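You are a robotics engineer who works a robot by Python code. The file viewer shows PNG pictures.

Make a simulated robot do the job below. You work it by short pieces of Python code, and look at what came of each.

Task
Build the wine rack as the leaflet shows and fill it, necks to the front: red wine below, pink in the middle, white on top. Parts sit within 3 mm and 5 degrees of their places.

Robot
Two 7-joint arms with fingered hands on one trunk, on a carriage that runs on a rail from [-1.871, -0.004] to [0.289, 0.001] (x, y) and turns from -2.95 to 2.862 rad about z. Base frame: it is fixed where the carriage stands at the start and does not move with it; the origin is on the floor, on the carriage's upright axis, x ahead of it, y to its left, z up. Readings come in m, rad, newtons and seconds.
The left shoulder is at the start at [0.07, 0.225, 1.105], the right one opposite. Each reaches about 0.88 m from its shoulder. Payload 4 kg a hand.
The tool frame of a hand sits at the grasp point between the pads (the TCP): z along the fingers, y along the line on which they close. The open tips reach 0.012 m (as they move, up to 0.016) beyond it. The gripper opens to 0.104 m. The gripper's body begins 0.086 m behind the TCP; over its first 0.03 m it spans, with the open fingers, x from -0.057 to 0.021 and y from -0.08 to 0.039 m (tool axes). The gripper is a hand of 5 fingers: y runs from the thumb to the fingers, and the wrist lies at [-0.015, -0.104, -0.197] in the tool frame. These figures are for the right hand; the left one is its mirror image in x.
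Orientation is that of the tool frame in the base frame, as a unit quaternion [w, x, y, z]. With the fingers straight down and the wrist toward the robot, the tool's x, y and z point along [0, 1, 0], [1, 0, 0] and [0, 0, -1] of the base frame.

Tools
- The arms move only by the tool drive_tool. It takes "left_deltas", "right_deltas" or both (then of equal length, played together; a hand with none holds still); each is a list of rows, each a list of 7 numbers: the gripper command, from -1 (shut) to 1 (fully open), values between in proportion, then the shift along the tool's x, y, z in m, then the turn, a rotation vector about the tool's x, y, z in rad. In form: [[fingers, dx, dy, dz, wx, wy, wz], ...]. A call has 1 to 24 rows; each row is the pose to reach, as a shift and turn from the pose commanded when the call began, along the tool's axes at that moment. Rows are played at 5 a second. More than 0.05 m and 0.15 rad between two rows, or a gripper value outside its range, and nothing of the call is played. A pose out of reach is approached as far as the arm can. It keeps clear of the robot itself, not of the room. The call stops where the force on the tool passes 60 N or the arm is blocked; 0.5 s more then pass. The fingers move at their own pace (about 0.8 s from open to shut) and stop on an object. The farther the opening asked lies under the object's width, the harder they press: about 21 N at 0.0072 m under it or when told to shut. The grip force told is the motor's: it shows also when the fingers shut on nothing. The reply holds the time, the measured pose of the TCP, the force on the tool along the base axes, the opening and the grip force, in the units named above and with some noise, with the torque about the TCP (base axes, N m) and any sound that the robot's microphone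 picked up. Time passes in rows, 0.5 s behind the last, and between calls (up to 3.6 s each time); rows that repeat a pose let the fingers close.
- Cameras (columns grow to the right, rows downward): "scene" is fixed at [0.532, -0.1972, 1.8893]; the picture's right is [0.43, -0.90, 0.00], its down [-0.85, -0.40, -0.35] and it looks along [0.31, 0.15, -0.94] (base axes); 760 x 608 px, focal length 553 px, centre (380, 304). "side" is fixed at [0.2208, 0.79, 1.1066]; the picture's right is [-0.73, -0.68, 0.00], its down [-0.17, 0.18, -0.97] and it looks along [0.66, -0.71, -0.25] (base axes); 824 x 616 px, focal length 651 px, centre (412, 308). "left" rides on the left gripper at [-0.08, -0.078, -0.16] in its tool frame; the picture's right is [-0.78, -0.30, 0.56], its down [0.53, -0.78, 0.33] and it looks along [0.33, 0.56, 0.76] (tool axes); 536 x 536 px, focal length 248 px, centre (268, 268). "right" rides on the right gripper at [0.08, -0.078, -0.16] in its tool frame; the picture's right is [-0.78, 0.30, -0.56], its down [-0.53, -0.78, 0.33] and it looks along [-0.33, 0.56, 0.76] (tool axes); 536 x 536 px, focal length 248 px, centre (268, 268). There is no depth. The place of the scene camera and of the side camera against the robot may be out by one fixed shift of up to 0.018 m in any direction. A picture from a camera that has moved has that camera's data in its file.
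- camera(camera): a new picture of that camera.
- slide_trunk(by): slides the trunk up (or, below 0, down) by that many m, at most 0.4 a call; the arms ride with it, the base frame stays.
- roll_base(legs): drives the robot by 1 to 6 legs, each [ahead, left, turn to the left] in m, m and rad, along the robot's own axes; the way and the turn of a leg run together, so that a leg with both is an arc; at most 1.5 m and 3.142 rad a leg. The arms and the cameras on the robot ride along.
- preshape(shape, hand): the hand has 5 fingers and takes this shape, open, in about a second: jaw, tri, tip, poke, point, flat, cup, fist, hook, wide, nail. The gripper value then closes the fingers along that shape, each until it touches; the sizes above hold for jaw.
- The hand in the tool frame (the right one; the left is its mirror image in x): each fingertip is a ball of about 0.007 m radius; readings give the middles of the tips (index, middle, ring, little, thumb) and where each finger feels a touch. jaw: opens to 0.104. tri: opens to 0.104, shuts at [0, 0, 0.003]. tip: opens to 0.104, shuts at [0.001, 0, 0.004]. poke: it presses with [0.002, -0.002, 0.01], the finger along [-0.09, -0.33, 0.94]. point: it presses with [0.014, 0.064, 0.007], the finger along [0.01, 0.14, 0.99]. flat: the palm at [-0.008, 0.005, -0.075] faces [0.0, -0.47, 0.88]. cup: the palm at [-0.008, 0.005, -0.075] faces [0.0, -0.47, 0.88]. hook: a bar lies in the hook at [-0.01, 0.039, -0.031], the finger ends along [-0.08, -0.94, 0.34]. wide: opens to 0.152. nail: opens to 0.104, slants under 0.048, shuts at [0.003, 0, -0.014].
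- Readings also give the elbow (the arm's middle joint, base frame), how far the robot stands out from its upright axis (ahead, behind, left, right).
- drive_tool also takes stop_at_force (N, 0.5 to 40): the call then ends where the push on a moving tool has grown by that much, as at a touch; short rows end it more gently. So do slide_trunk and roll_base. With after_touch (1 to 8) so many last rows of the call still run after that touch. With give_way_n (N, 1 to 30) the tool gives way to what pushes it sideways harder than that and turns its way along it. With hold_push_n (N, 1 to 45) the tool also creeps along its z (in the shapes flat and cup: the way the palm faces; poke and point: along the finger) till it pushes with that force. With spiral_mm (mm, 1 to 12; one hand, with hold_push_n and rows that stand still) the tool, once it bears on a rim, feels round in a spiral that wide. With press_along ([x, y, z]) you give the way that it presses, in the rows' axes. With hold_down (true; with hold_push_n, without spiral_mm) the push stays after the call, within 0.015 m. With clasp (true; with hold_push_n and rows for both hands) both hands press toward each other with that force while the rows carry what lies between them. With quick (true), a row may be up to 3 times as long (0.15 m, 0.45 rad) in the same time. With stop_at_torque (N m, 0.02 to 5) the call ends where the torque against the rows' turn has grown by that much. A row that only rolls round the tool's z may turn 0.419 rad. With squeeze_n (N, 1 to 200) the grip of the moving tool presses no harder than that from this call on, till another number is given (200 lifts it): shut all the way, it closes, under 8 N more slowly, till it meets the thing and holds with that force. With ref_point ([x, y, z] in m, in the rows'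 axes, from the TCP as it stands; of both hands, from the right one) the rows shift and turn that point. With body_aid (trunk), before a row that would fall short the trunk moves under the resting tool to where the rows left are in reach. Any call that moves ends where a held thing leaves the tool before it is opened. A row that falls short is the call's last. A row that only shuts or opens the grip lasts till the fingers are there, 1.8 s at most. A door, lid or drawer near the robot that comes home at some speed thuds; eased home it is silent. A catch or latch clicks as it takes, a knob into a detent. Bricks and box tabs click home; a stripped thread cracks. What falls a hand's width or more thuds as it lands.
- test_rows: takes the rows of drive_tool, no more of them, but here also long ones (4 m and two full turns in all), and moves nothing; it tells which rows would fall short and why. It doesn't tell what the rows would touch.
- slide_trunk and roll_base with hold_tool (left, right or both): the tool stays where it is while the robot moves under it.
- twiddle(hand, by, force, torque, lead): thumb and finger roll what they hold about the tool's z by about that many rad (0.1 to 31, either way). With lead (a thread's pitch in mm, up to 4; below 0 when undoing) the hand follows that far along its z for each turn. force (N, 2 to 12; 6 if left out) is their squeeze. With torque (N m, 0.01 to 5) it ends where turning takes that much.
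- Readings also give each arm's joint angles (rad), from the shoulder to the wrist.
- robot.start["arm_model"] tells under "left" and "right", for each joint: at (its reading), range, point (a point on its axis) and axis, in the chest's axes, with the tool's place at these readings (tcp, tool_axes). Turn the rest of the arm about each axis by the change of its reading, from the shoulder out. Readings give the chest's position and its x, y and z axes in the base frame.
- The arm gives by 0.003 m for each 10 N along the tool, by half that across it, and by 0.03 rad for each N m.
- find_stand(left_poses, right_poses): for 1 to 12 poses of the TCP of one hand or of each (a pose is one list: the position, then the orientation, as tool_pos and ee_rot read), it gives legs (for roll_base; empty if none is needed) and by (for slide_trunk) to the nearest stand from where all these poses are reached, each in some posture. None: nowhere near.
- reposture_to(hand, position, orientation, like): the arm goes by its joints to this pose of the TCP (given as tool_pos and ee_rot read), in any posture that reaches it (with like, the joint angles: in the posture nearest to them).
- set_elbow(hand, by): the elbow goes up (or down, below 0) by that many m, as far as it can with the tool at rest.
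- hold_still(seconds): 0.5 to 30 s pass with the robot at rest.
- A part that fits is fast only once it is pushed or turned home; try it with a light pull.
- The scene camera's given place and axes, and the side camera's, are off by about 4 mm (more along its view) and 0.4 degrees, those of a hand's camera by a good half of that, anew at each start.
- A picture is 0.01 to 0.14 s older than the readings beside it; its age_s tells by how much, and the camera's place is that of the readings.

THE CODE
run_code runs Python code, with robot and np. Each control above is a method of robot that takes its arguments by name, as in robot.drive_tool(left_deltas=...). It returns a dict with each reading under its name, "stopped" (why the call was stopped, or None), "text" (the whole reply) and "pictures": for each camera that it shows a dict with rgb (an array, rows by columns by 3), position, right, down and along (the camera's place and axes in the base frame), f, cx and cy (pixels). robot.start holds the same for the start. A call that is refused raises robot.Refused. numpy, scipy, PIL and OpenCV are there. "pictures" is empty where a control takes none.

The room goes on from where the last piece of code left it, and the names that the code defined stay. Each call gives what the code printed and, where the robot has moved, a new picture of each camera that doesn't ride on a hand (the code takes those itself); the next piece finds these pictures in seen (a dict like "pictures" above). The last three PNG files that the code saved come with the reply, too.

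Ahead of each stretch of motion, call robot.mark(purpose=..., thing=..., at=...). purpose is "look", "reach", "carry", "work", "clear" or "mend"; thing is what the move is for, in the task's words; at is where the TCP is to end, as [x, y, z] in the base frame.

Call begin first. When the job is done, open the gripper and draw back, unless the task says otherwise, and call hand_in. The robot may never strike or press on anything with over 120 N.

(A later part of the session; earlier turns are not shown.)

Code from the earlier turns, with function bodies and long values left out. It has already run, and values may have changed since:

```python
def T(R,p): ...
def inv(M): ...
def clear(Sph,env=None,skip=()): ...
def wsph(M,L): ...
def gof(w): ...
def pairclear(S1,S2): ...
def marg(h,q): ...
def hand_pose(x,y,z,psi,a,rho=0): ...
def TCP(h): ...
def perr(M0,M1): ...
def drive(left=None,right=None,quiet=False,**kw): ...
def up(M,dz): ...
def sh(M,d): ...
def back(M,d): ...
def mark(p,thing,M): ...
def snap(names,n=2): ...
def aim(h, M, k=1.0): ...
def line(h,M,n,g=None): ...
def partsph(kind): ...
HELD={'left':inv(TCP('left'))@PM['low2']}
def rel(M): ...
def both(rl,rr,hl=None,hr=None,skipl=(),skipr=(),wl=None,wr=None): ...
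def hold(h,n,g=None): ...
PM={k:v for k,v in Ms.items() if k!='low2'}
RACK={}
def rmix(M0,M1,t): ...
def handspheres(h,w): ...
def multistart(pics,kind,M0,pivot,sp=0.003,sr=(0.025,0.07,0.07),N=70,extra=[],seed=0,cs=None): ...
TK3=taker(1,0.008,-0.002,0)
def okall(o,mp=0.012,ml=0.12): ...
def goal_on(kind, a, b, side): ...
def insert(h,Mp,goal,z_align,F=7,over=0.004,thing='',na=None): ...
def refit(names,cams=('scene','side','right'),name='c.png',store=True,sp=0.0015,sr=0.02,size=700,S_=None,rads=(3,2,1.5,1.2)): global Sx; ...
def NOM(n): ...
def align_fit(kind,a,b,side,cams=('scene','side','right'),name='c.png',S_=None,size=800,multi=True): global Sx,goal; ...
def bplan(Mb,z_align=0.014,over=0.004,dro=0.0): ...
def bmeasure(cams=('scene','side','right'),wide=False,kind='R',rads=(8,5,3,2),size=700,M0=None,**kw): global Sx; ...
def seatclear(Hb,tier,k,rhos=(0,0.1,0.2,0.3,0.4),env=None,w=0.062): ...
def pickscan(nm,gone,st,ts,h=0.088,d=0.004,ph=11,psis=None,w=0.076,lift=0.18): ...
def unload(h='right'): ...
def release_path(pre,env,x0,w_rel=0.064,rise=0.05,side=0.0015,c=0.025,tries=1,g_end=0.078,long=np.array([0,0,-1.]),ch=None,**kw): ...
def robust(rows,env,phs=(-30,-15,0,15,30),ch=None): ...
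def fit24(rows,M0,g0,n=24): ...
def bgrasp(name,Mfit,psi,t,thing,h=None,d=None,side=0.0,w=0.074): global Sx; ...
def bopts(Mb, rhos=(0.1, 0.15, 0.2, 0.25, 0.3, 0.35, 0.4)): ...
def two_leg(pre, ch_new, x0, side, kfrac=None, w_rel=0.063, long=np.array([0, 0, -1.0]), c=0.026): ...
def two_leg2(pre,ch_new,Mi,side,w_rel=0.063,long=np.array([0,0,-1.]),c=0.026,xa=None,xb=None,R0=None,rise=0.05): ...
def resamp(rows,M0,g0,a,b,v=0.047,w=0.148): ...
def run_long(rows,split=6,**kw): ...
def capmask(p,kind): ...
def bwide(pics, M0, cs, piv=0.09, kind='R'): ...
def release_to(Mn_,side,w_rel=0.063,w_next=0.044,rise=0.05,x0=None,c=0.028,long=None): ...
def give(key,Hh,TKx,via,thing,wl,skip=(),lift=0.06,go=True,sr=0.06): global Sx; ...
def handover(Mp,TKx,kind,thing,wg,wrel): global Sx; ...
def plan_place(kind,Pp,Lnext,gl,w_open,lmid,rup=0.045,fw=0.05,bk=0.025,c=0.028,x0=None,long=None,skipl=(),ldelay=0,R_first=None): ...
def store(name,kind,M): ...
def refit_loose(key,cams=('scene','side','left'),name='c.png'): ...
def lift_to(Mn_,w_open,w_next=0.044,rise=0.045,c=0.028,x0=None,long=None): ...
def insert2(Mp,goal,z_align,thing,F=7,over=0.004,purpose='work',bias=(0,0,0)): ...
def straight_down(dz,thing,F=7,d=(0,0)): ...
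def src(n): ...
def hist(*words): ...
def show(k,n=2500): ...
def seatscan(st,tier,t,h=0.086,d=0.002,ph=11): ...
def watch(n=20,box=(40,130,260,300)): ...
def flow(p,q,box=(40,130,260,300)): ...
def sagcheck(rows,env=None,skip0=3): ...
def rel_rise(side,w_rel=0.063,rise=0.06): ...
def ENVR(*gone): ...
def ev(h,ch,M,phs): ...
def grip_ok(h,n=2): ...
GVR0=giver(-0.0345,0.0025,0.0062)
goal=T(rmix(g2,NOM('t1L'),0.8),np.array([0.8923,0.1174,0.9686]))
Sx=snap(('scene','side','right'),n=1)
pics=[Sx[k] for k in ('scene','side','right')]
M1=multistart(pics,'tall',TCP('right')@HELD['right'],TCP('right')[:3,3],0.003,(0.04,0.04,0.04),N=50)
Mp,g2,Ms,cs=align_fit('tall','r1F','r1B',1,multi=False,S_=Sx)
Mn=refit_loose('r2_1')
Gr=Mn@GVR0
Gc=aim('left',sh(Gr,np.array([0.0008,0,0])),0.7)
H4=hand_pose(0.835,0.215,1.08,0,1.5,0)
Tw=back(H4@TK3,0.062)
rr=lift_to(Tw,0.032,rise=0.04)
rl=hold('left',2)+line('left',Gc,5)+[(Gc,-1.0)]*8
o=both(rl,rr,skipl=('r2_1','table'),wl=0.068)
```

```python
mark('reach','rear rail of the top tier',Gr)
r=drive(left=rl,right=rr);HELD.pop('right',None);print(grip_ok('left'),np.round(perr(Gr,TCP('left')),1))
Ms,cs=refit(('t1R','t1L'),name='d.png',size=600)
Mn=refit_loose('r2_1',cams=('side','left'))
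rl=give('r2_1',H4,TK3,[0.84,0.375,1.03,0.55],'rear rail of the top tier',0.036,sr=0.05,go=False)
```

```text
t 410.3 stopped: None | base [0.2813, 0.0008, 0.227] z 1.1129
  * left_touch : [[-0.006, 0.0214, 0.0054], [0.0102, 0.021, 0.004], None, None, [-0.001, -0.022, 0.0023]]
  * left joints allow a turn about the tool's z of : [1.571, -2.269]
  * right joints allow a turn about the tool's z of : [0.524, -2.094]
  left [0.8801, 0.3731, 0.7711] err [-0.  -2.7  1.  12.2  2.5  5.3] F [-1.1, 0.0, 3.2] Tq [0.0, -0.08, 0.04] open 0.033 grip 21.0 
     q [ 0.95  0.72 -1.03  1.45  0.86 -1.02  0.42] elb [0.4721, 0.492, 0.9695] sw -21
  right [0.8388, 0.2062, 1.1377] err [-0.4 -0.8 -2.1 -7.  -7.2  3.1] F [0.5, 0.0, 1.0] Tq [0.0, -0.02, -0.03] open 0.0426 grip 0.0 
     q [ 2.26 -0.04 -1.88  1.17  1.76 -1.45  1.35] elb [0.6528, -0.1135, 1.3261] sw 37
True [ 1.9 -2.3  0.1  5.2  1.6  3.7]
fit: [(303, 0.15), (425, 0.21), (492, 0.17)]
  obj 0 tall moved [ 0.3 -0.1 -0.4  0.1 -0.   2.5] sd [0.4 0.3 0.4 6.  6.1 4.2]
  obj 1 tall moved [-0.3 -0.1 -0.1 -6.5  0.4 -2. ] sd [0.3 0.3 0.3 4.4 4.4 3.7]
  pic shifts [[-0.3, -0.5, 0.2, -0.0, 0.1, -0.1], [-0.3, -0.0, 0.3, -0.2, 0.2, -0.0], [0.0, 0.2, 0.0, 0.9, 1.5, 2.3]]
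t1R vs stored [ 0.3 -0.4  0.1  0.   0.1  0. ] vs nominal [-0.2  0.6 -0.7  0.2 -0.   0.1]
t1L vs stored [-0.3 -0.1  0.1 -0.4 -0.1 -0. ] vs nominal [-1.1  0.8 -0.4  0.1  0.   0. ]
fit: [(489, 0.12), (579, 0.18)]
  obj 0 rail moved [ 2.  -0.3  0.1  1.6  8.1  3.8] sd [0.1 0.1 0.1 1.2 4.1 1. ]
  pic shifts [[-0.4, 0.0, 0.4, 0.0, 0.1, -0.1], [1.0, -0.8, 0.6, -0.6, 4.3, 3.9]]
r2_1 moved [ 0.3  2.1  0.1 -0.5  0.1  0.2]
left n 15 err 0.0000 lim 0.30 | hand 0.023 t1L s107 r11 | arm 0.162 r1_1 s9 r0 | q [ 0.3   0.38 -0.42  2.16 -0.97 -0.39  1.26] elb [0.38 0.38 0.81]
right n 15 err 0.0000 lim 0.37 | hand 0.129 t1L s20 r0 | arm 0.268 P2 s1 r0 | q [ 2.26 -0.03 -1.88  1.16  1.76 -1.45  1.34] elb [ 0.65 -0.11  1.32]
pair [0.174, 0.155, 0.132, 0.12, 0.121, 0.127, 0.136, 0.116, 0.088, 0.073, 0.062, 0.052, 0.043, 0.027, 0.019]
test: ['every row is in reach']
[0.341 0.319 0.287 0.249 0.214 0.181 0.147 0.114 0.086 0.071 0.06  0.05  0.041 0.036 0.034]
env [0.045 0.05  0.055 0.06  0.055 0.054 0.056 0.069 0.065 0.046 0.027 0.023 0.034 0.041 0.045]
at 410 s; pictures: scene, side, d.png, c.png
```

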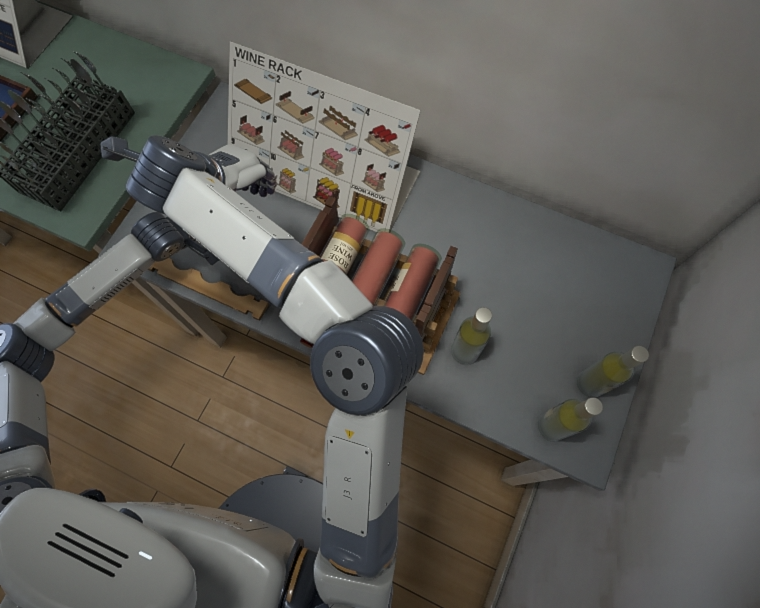

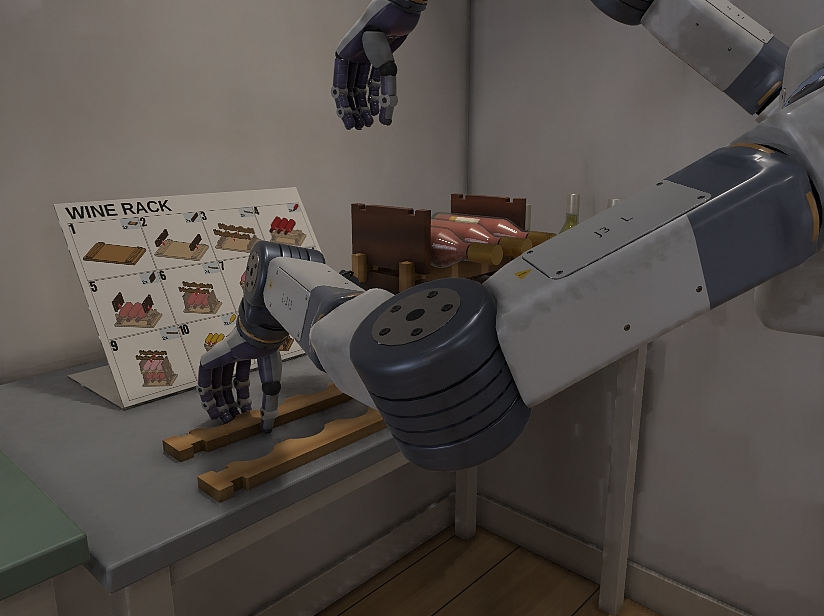

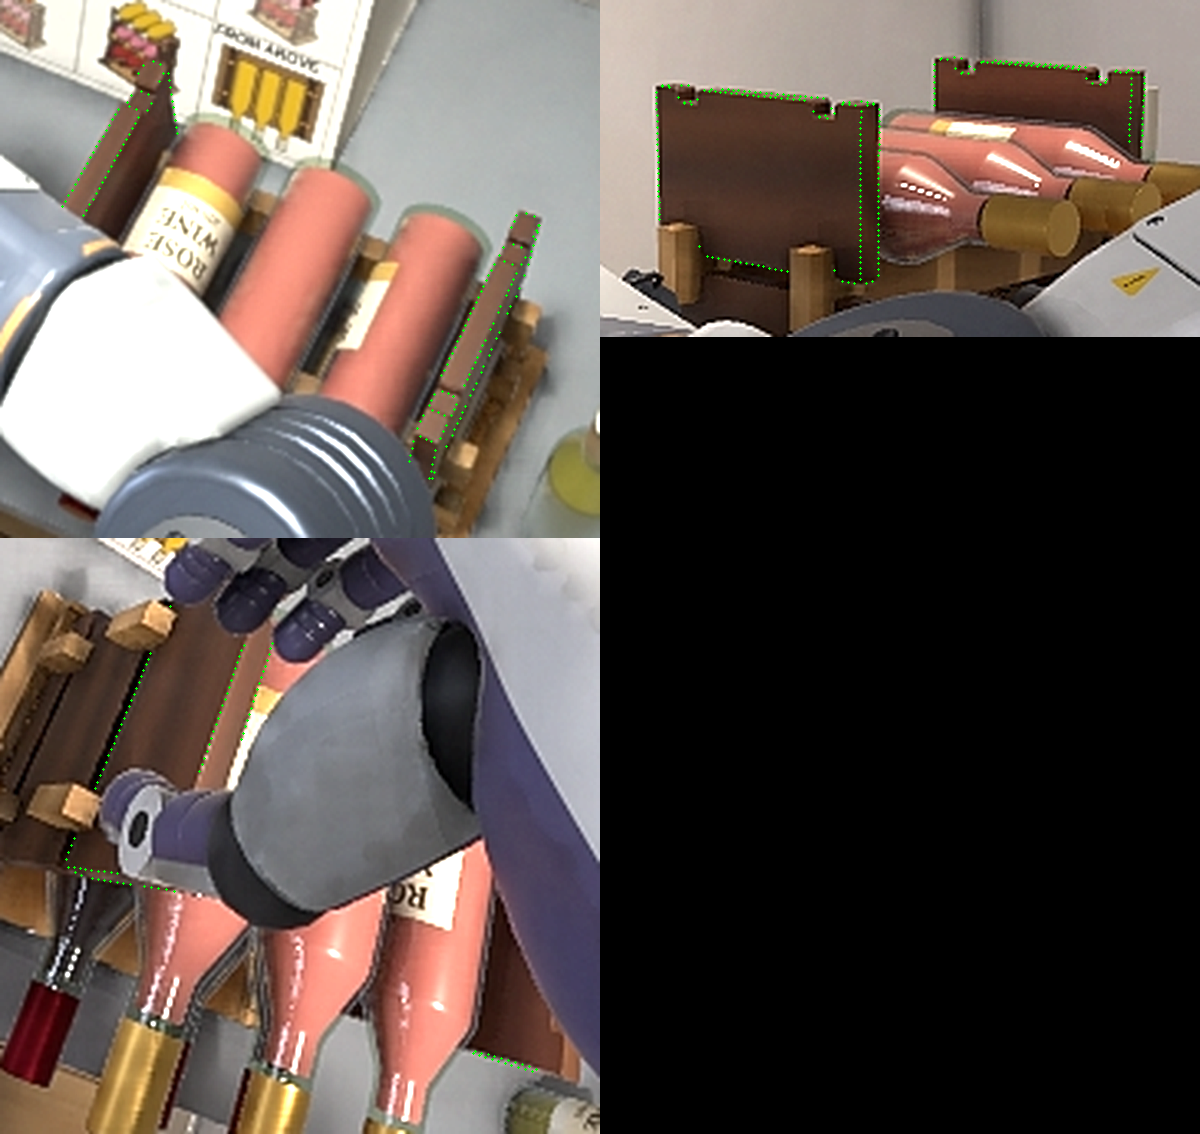

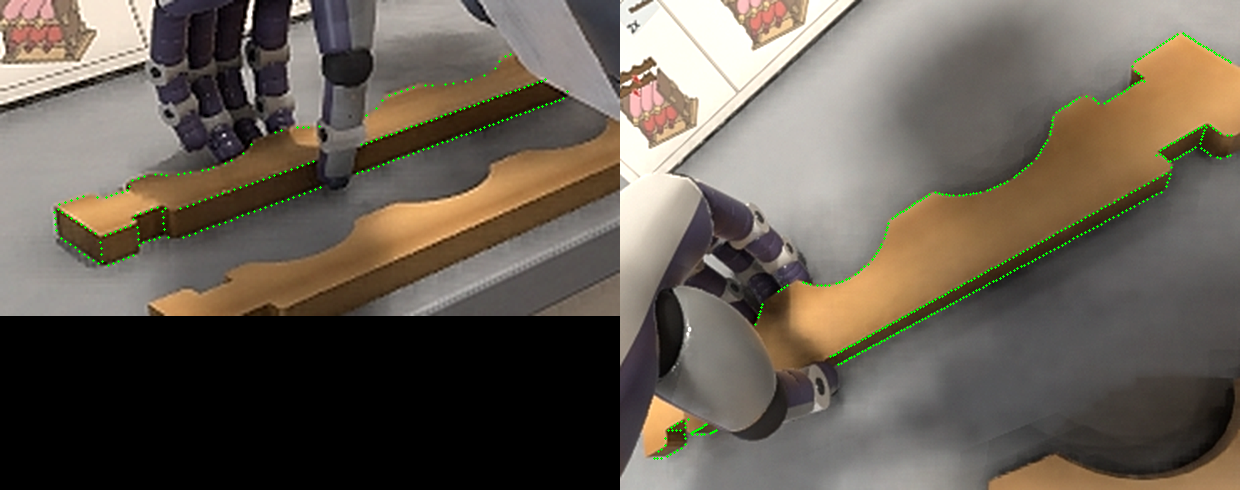

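```python
Mp=give('r2_1',H4,TK3,[0.84,0.375,1.075,0.62],'rear rail of the top tier',0.036,sr=0.06)
print(rel(inv(H4)@Mp))
```

```text
left n 15 err 0.0000 lim 0.30 | hand 0.042 t1L s107 r11 | arm 0.162 r1_1 s9 r0 | q [ 0.3   0.37 -0.41  2.16 -0.96 -0.38  1.24] elb [0.38 0.37 0.81]
right n 15 err 0.0000 lim 0.37 | hand 0.129 t1L s20 r0 | arm 0.268 P2 s1 r0 | q [ 2.26 -0.03 -1.88  1.16  1.76 -1.45  1.34] elb [ 0.65 -0.11  1.32]
pair [0.174, 0.155, 0.131, 0.117, 0.116, 0.121, 0.129, 0.101, 0.066, 0.043, 0.038, 0.036, 0.035, 0.027, 0.019]
test: ['every row is in reach']
[0.341 0.319 0.287 0.246 0.209 0.172 0.136 0.099 0.064 0.041 0.036 0.034 0.034 0.034 0.034]
env [0.045 0.05  0.056 0.061 0.054 0.054 0.06  0.072 0.074 0.072 0.054 0.042 0.042 0.044 0.045]
t 413.8 stopped: None | base [0.2813, 0.0007, 0.227] z 1.1133
  * left_touch : [[-0.005, 0.0204, 0.004], [0.01, 0.0212, 0.0044], None, None, [0.0, -0.0206, 0.0031]]
  * left joints allow a turn about the tool's z of : [2.094, -0.698]
  left [0.8312, 0.2453, 1.084] err [ 2.1 -2.2  0.5  6.4  3.7  2.8] F [-0.6, 0.8, -0.9] Tq [0.04, 0.03, -0.02] open 0.0328 grip 21.2 
     q [ 0.3   0.36 -0.42  2.16 -0.94 -0.39  1.21] elb [0.3862, 0.3728, 0.8133] sw -63
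multi [-0.8 -2.8  1.1 37.6 11.4 10.1] [0.79 0.79 0.74 0.61 0.52 0.5  0.44 0.36 0.29]
fit: [(19, 0.1), (87, 0.19), (285, 0.3), (149, 0.19)]
  moved [ -0.4  -0.2  -0.1   4.6  -7.1 -12.1] sd [0.6 0.6 0.6 2.  4.3 1.9]
  change in part frame [ 2.7 -0.4  0.9 -0.2  0.1 -2.4]
[ 4.8  0.  -1.3 -0.4  0.3 -2.8]
at 414 s; pictures: scene, side, c.png
```

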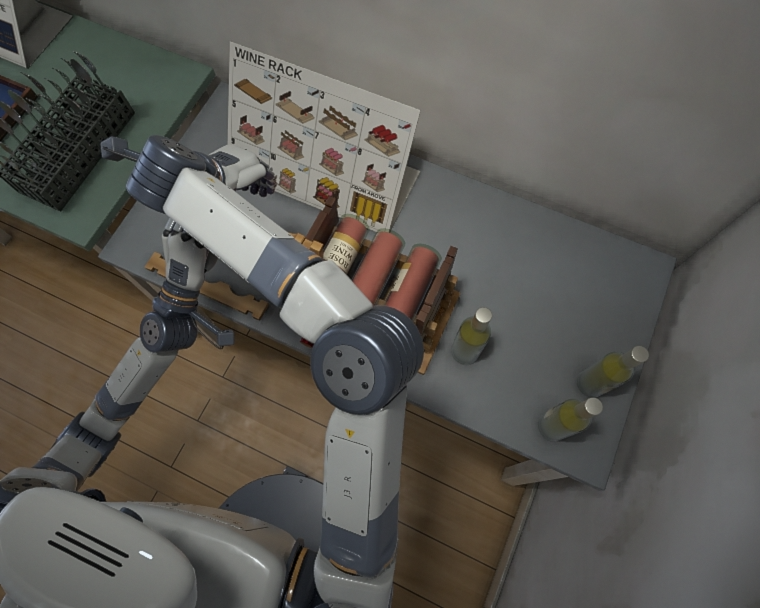

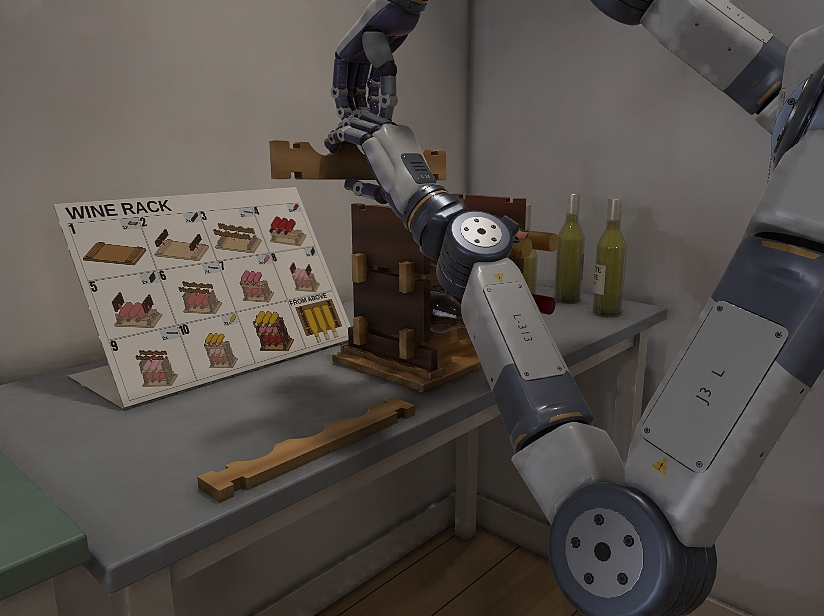

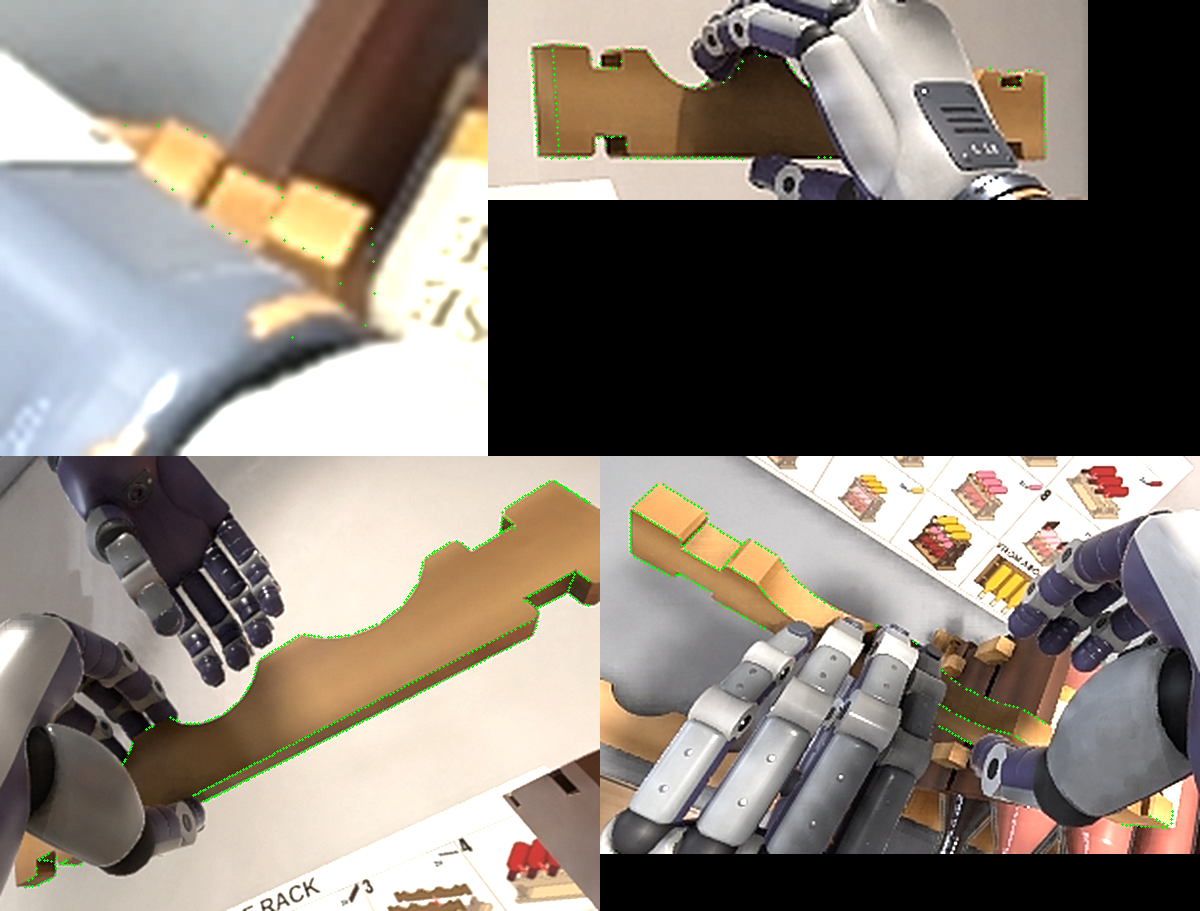

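```python
Tm=Mp@TK3
g_=[pairclear(wsph(Tm,handspheres('right',0.012)),wsph(TCP('left'),handspheres('left',w))) for w in (0.034,0.05,0.068)]
print(g_)
assert min(g_)>0.004
Mp=handover(Mp,TK3,'rail','rear rail of the top tier',0.034,0.068)
goal=goal_on('rail','t1L','t1R',1);print(rel(inv(NOM('r2B'))@goal), goal[:3,3]);Pp=sh(up(goal,0.029)@inv(HELD['right']),np.array([0.0,0.0,0.002]))
Gr=PM['r1_1']@GVR0;Ln=up(Gr,0.04)
rl,rr,o=plan_place('rail',Pp,Ln,gof(0.068),0.068,[0.80,0.35,0.98],fw=0.06,bk=0.025)
print(np.round([m[:3,3] for m,g in rr],3));print([round(marg('left',a[0]),2) for a in o[0]])
```

```text
[np.float64(0.01340642191709849), np.float64(0.012701327128820482), np.float64(0.012092769484220613)]
hand gap 0.013 corr [ -1.2   6.7   9.9 -54.1 -10.8   3.4]
t 417.4 stopped: None | base [0.2814, 0.0008, 0.227] z 1.1128
  * left_mean force : [0.59, -0.21, -0.85]
  * left_touch : [[-0.0065, 0.0212, 0.0037], [0.0092, 0.0206, 0.0031], None, None, [0.0005, -0.0213, 0.0028]]
  * right_mean force : [-0.5, 0.35, 0.04]
  * right_touch : [[0.0061, 0.0041, 0.0046], [-0.0104, 0.0027, 0.0039], [-0.0264, 0.0024, -0.0007], [-0.0416, 0.0008, -0.0117], [-0.0002, -0.0095, 0.0033]]
  * right joints allow a turn about the tool's z of : [0.873, -2.443]
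  right [0.8365, 0.2018, 1.075] err [ 0.1 -0.8 -4.4 -2.6 -8.6 10. ] F [-0.4, 0.0, 0.3] Tq [-0.01, -0.02, 0.05] open 0.0052 grip 11.9 
     q [ 2.2   0.04 -1.92  1.36  1.69 -1.32  1.5 ] elb [0.6738, -0.1332, 1.3067] sw 36
  left 0.0332 20.9 [0.4, 0.0, -0.3]
released: left 0.0683 right 0.0057 11.9 [[0.0067, 0.005, 0.0042], [-0.0112, 0.0031, 0.004], [-0.0272, 0.0012, 0.0006], [-0.0414, -0.0016, -0.0117], [-0.0005, -0.01, 0.0029]]
multi [ -0.9  -0.6   0.3 -13.7   8.1  15.4] [0.82 0.81 0.81 0.68 0.58 0.49 0.43 0.39 0.34]
fit: [(7, 0.17), (103, 0.13), (298, 0.25), (159, 0.17)]
  moved [ -0.7   0.2  -0.3   6.4 -11.7  -9.3] sd [0.6 0.6 0.6 1.7 4.  2. ]
  change in part frame [ 0.5 -0.2  1.6  0.2  0.3  0.4]
in hand [-0.   2.1  2.4  0.2 -0.  -6.4]
[-0.5  0.8  0.7  0.   0.2  0. ] [ 0.9427 -0.0022  1.018 ]
opt cost 0.318 minclear 0.043 [-0.     0.     0.    -0.     0.     0.    -0.    -0.     0.     0.001  0.   ]
left n 16 err 0.0000 lim 0.20 | hand 0.033 r1_1 s40 r15 | arm 0.213 P3 s9 r0 | q [ 0.77  1.   -0.87  1.89  0.86 -1.12  0.56] elb [0.38 0.54 0.98]
right n 16 err 0.0000 lim 0.45 | hand 0.014 t1L s71 r10 | arm 0.191 t1R s9 r10 | q [ 2.18  0.57 -2.07  1.6   1.49 -1.12  1.15] elb [ 0.68 -0.31  1.27]
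pair [0.022, 0.042, 0.065, 0.073, 0.082, 0.108, 0.148, 0.195, 0.222, 0.233, 0.242, 0.255, 0.268, 0.278, 0.274, 0.275]
test: ['every row is in reach']
part-left [0.022 0.05  0.065 0.073 0.082 0.108 0.148 0.195 0.222 0.233 0.242 0.255 0.268 0.278 0.274 0.275]
env r [44, 44, 46, 49, 52, 54, 56, 55, 38, 21, 13, 13, 13, 13, 13, 13]
env l [104, 114, 119, 128, 142, 160, 175, 186, 169, 150, 129, 109, 90, 69, 45, 32] True 16
[[ 0.846  0.197  1.079]
 [ 0.864  0.185  1.078]
 [ 0.882  0.157  1.079]
 [ 0.893  0.127  1.081]
 [ 0.905  0.096  1.083]
 [ 0.917  0.065  1.085]
 [ 0.928  0.034  1.087]
 [ 0.94   0.004  1.087]
 [ 0.945 -0.01   1.069]
 [ 0.945 -0.01   1.053]
 [ 0.945 -0.01   1.045]]
[0.31, 0.27, 0.26, 0.24, 0.21, 0.2, 0.2, 0.22, 0.25, 0.29, 0.33, 0.39, 0.46, 0.55, 0.6, 0.62]
at 419 s; pictures: scene, side, c.png
```

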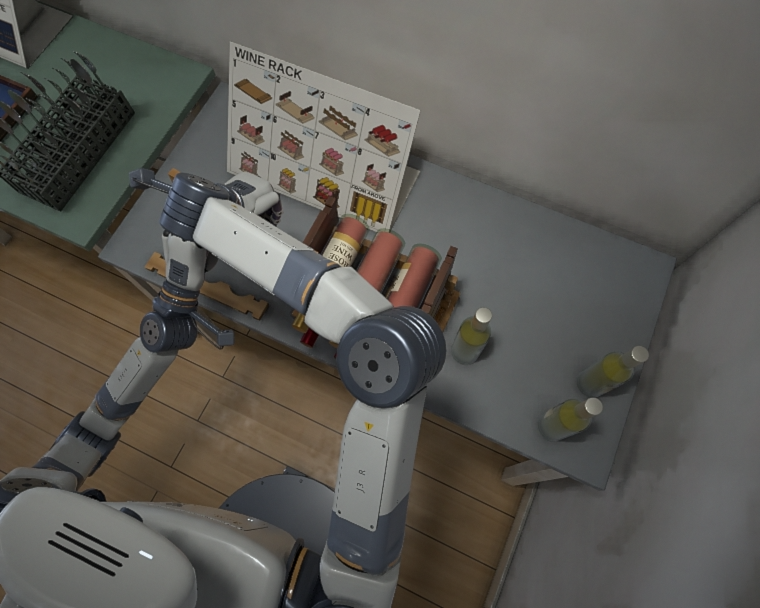

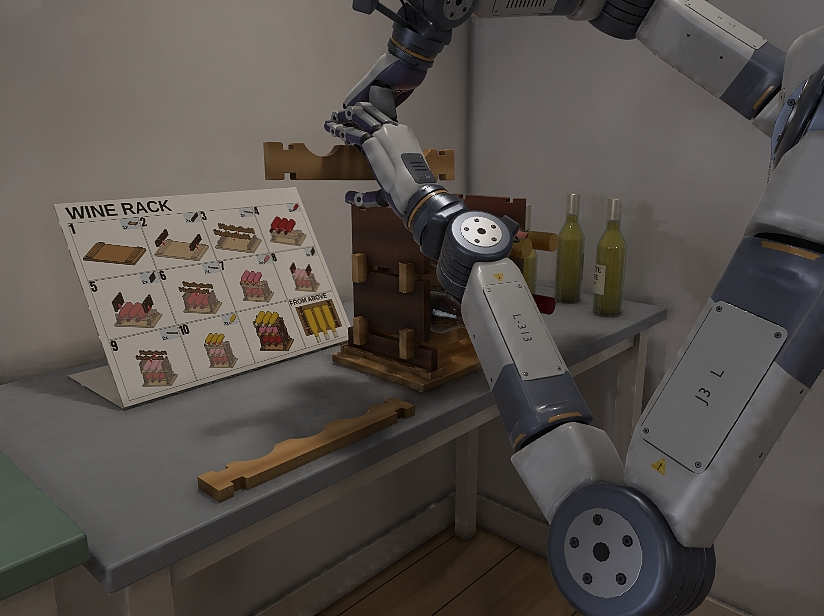

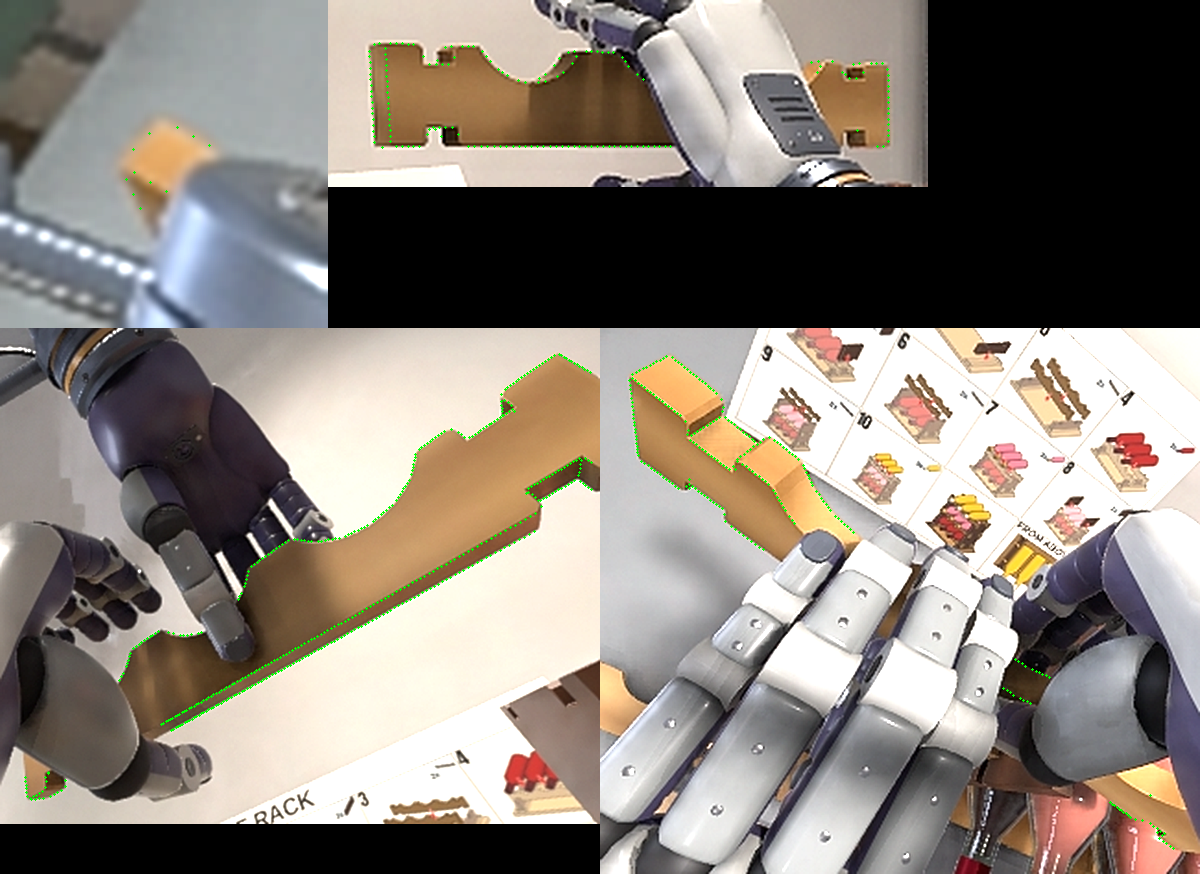

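```python
mark('carry','rear rail of the top tier',goal@inv(HELD['right']))
r=drive(left=rl,right=rr)
Sx=snap(('scene','side','right'),n=1)
Mp,g2,Ms,cs=align_fit('rail','t1L','t1R',1,S_=Sx)
```

```text
t 422.3 stopped: None | base [0.2814, 0.0008, 0.227] z 1.1115
  * right_touch : [[0.0076, 0.0046, 0.0039], [-0.0108, 0.0035, 0.0037], [-0.0269, 0.0013, -0.0004], [-0.0421, -0.0002, -0.0136], [0.0001, -0.0104, 0.0028]]
  * left joints allow a turn about the tool's z of : [3.316, -2.443]
  * right joints allow a turn about the tool's z of : [1.92, -2.269]
  left [0.7752, 0.3881, 0.8137] err [-1.1 -2.2  2.4  5.7  0.   4.2] F [0.0, 0.4, -0.4] Tq [-0.03, 0.04, -0.01] open 0.0687 grip 0.0 
     q [ 0.75  0.99 -0.83  1.9   0.84 -1.15  0.56] elb [0.3787, 0.5376, 0.9749] sw -19
  right [0.9455, -0.0112, 1.0444] err [ 0.6 -1.  -0.2 -9.8 -2.   7.5] F [-0.2, -0.9, -0.4] Tq [0.0, 0.03, 0.03] open 0.0056 grip 12.7 
     q [ 2.18  0.57 -2.06  1.59  1.49 -1.12  1.14] elb [0.6836, -0.3122, 1.2715] sw 26
multi [-0.  -0.6 -3.  -4.3 -0.8 -3.7] [0.9  0.9  0.9  0.9  0.9  0.9  0.88 0.66 0.56]
fit: [(306, 0.17), (433, 0.15), (617, 0.15)]
  obj 0 rail moved [ 0.  -0.  -0.  -0.3  0.1  0.5] sd [0.2 0.1 0.2 1.8 3.  1.3]
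  pic shifts [[-0.1, -0.2, -0.7, 0.0, -0.0, -0.1], [-0.1, -0.1, 0.2, 0.1, -0.1, -0.2], [1.0, 0.0, -0.3, 1.8, -0.0, -0.3]]
  in-hand change [ 0.5 -3.1 -0.   0.  -0.2  0.3]  part vs goal [ 1.5 27.7 -0.5  0.1  0.2  0.8]
fit: [(309, 0.16), (429, 0.14), (613, 0.12)]
  obj 0 rail moved [-0.1  0.1  0.3 -0.5 -0.2  1.4] sd [0.2 0.2 0.3 1.8 3.1 1.5]
  obj 1 tall moved [ 0.3 -0.2  0.3 -4.   1.2  3.4] sd [0.3 0.2 0.3 1.9 4.6 2.3]
  obj 2 tall moved [-0.1  0.   0.6  3.4  2.9  2.5] sd [0.3 0.4 0.4 8.5 4.8 4.7]
  pic shifts [[-0.0, -0.2, -0.6, 0.0, -0.0, -0.1], [-0.5, 0.1, 0.4, -0.1, -0.1, -0.1], [0.8, 0.3, 0.1, -0.1, -0.2, 0.7]]
  t1L vs stored [ 0.3  0.3  0.2 -0.2  0.2 -0.1]
  t1R vs stored [-0.1  0.6 -0.   0.2  0.1 -0.2]
  goal moved [-0.1  0.3 -0.2  0.  -0.1  0. ]  part vs new goal [ 1.4 27.7 -0.3  0.2  0.4  0.9]
  notch offset at t1L [-0.5 -1.7 25.9]
  notch offset at t1R [ 1.2 -1.7 29.4]
at 422 s; pictures: scene, side, c.png
```

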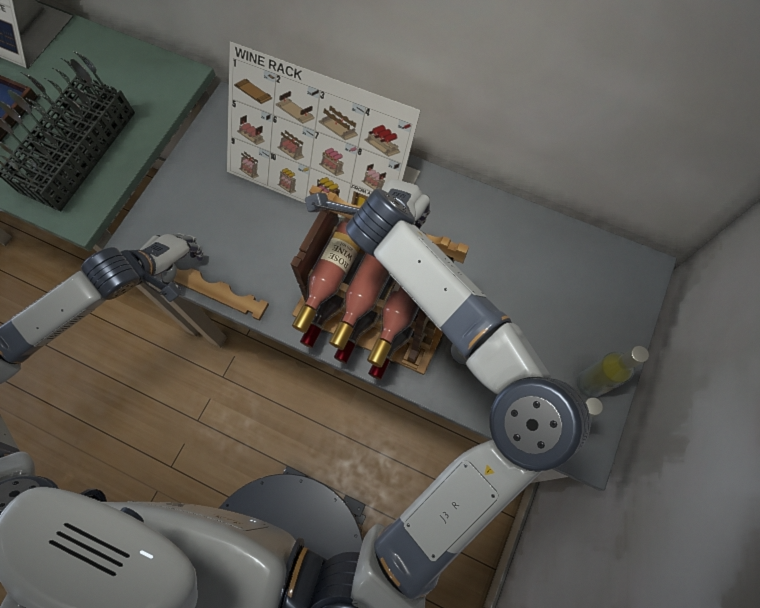

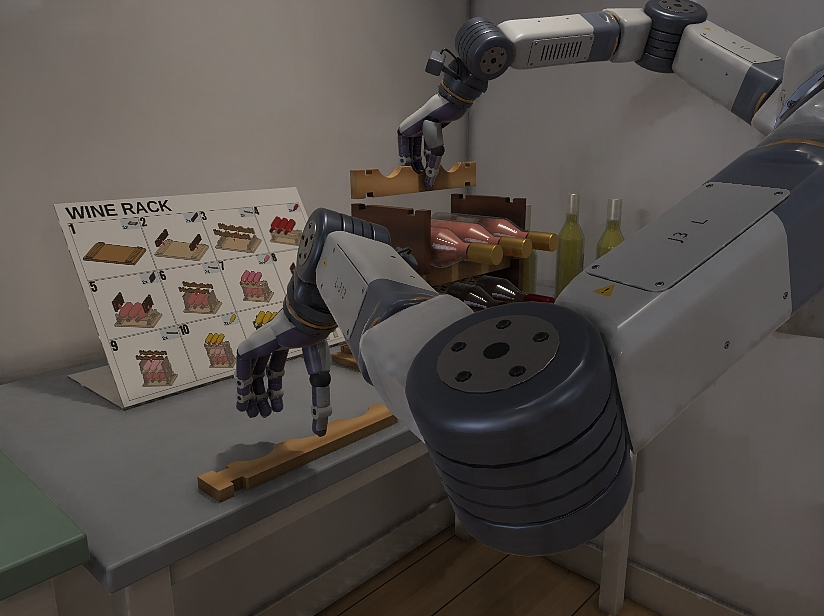

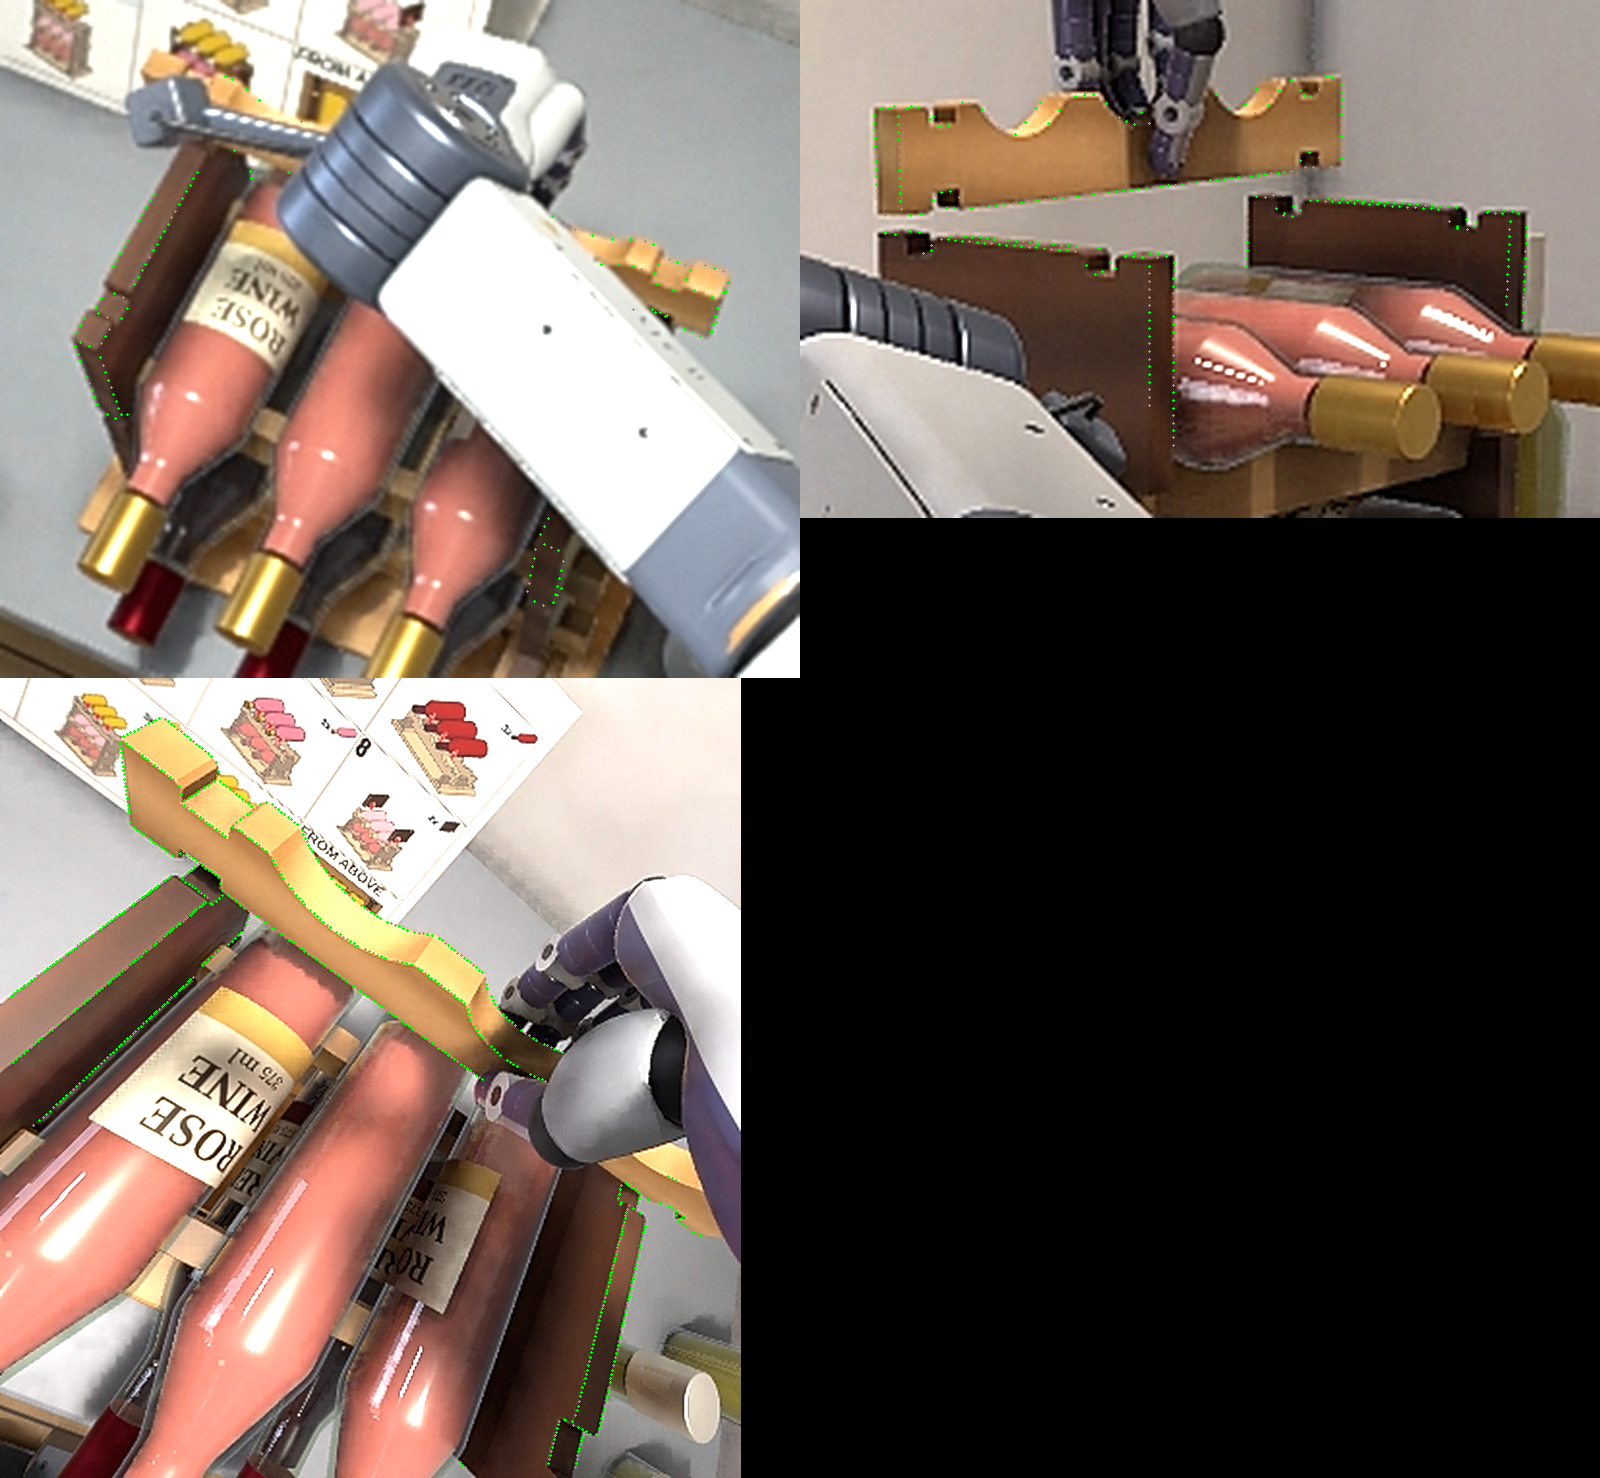

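```python
goal=g2
r=insert('right',Mp,goal,0.020,F=7,over=0.004,thing='rear rail of the top tier',na=2)
Sx=snap(('scene','side','right'),n=1);pics=[Sx[k] for k in ('scene','side','right')]
M1=multistart(pics,'rail',TCP('right')@HELD['right'],TCP('right')[:3,3],0.003,(0.04,0.04,0.04),N=50);HELD['right']=inv(TCP('right'))@M1
Mp,g2,Ms,cs=align_fit('rail','t1L','t1R',1,multi=False,S_=Sx)
```

```text
t 424.2 stopped: None | base [0.2814, 0.0008, 0.227] z 1.1143
  * right_touch : [[0.0067, 0.0058, 0.0043], [-0.01, 0.0034, 0.0039], [-0.027, 0.0004, -0.0001], [-0.0434, -0.0015, -0.0118], [0.0003, -0.0101, 0.0029]]
  * right joints allow a turn about the tool's z of : [1.92, -2.269]
  right [0.9459, -0.009, 1.015] err [ 1.3 -0.2  2.2 -7.5 -9.5  4.7] F [0.0, 0.2, 3.9] Tq [-0.05, 0.0, 0.03] open 0.0061 grip 12.0 
     q [ 2.14  0.58 -2.09  1.63  1.42 -1.07  1.21] elb [0.6864, -0.3135, 1.2642] sw 26
went down 29.4 of 27.8
multi [-1.2 -1.   0.7 -6.2  4.1  4. ] [0.85 0.85 0.85 0.85 0.85 0.65 0.54 0.48 0.39]
fit: [(292, 0.15), (381, 0.12), (615, 0.13)]
  obj 0 rail moved [-0.   1.1  0.9  3.1 -4.8 -1. ] sd [0.2 0.2 0.3 2.1 3.2 1.6]
  obj 1 tall moved [ 0.3  0.7  0.2 -2.   2.3  6.6] sd [0.2 0.1 0.3 1.9 5.5 2.6]
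  obj 2 tall moved [-0.2  0.5  0.2 -6.1  5.9  3.2] sd [0.3 0.5 0.4 9.  5.5 5.9]
  pic shifts [[-0.1, 0.1, -0.5, -0.0, -0.0, -0.0], [-0.4, 0.2, 0.3, -0.2, -0.0, 0.0], [0.6, 0.8, 0.1, 3.3, 0.1, -0.3]]
  t1L vs stored [ 0.3  0.2 -0.7 -0.1  0.4 -0.1]
  t1R vs stored [-0.2  0.2 -0.5 -0.3  0.2 -0.3]
  goal moved [-0.9 -0.4 -0.   0.  -0.   0. ]  part vs new goal [0.  0.4 0.5 0.5 0.  0.1]
  notch offset at t1L [-0.4 -0.1  0.1]
  notch offset at t1R [-0.3 -0.   0.6]
at 424 s; pictures: scene, side, c.png
```

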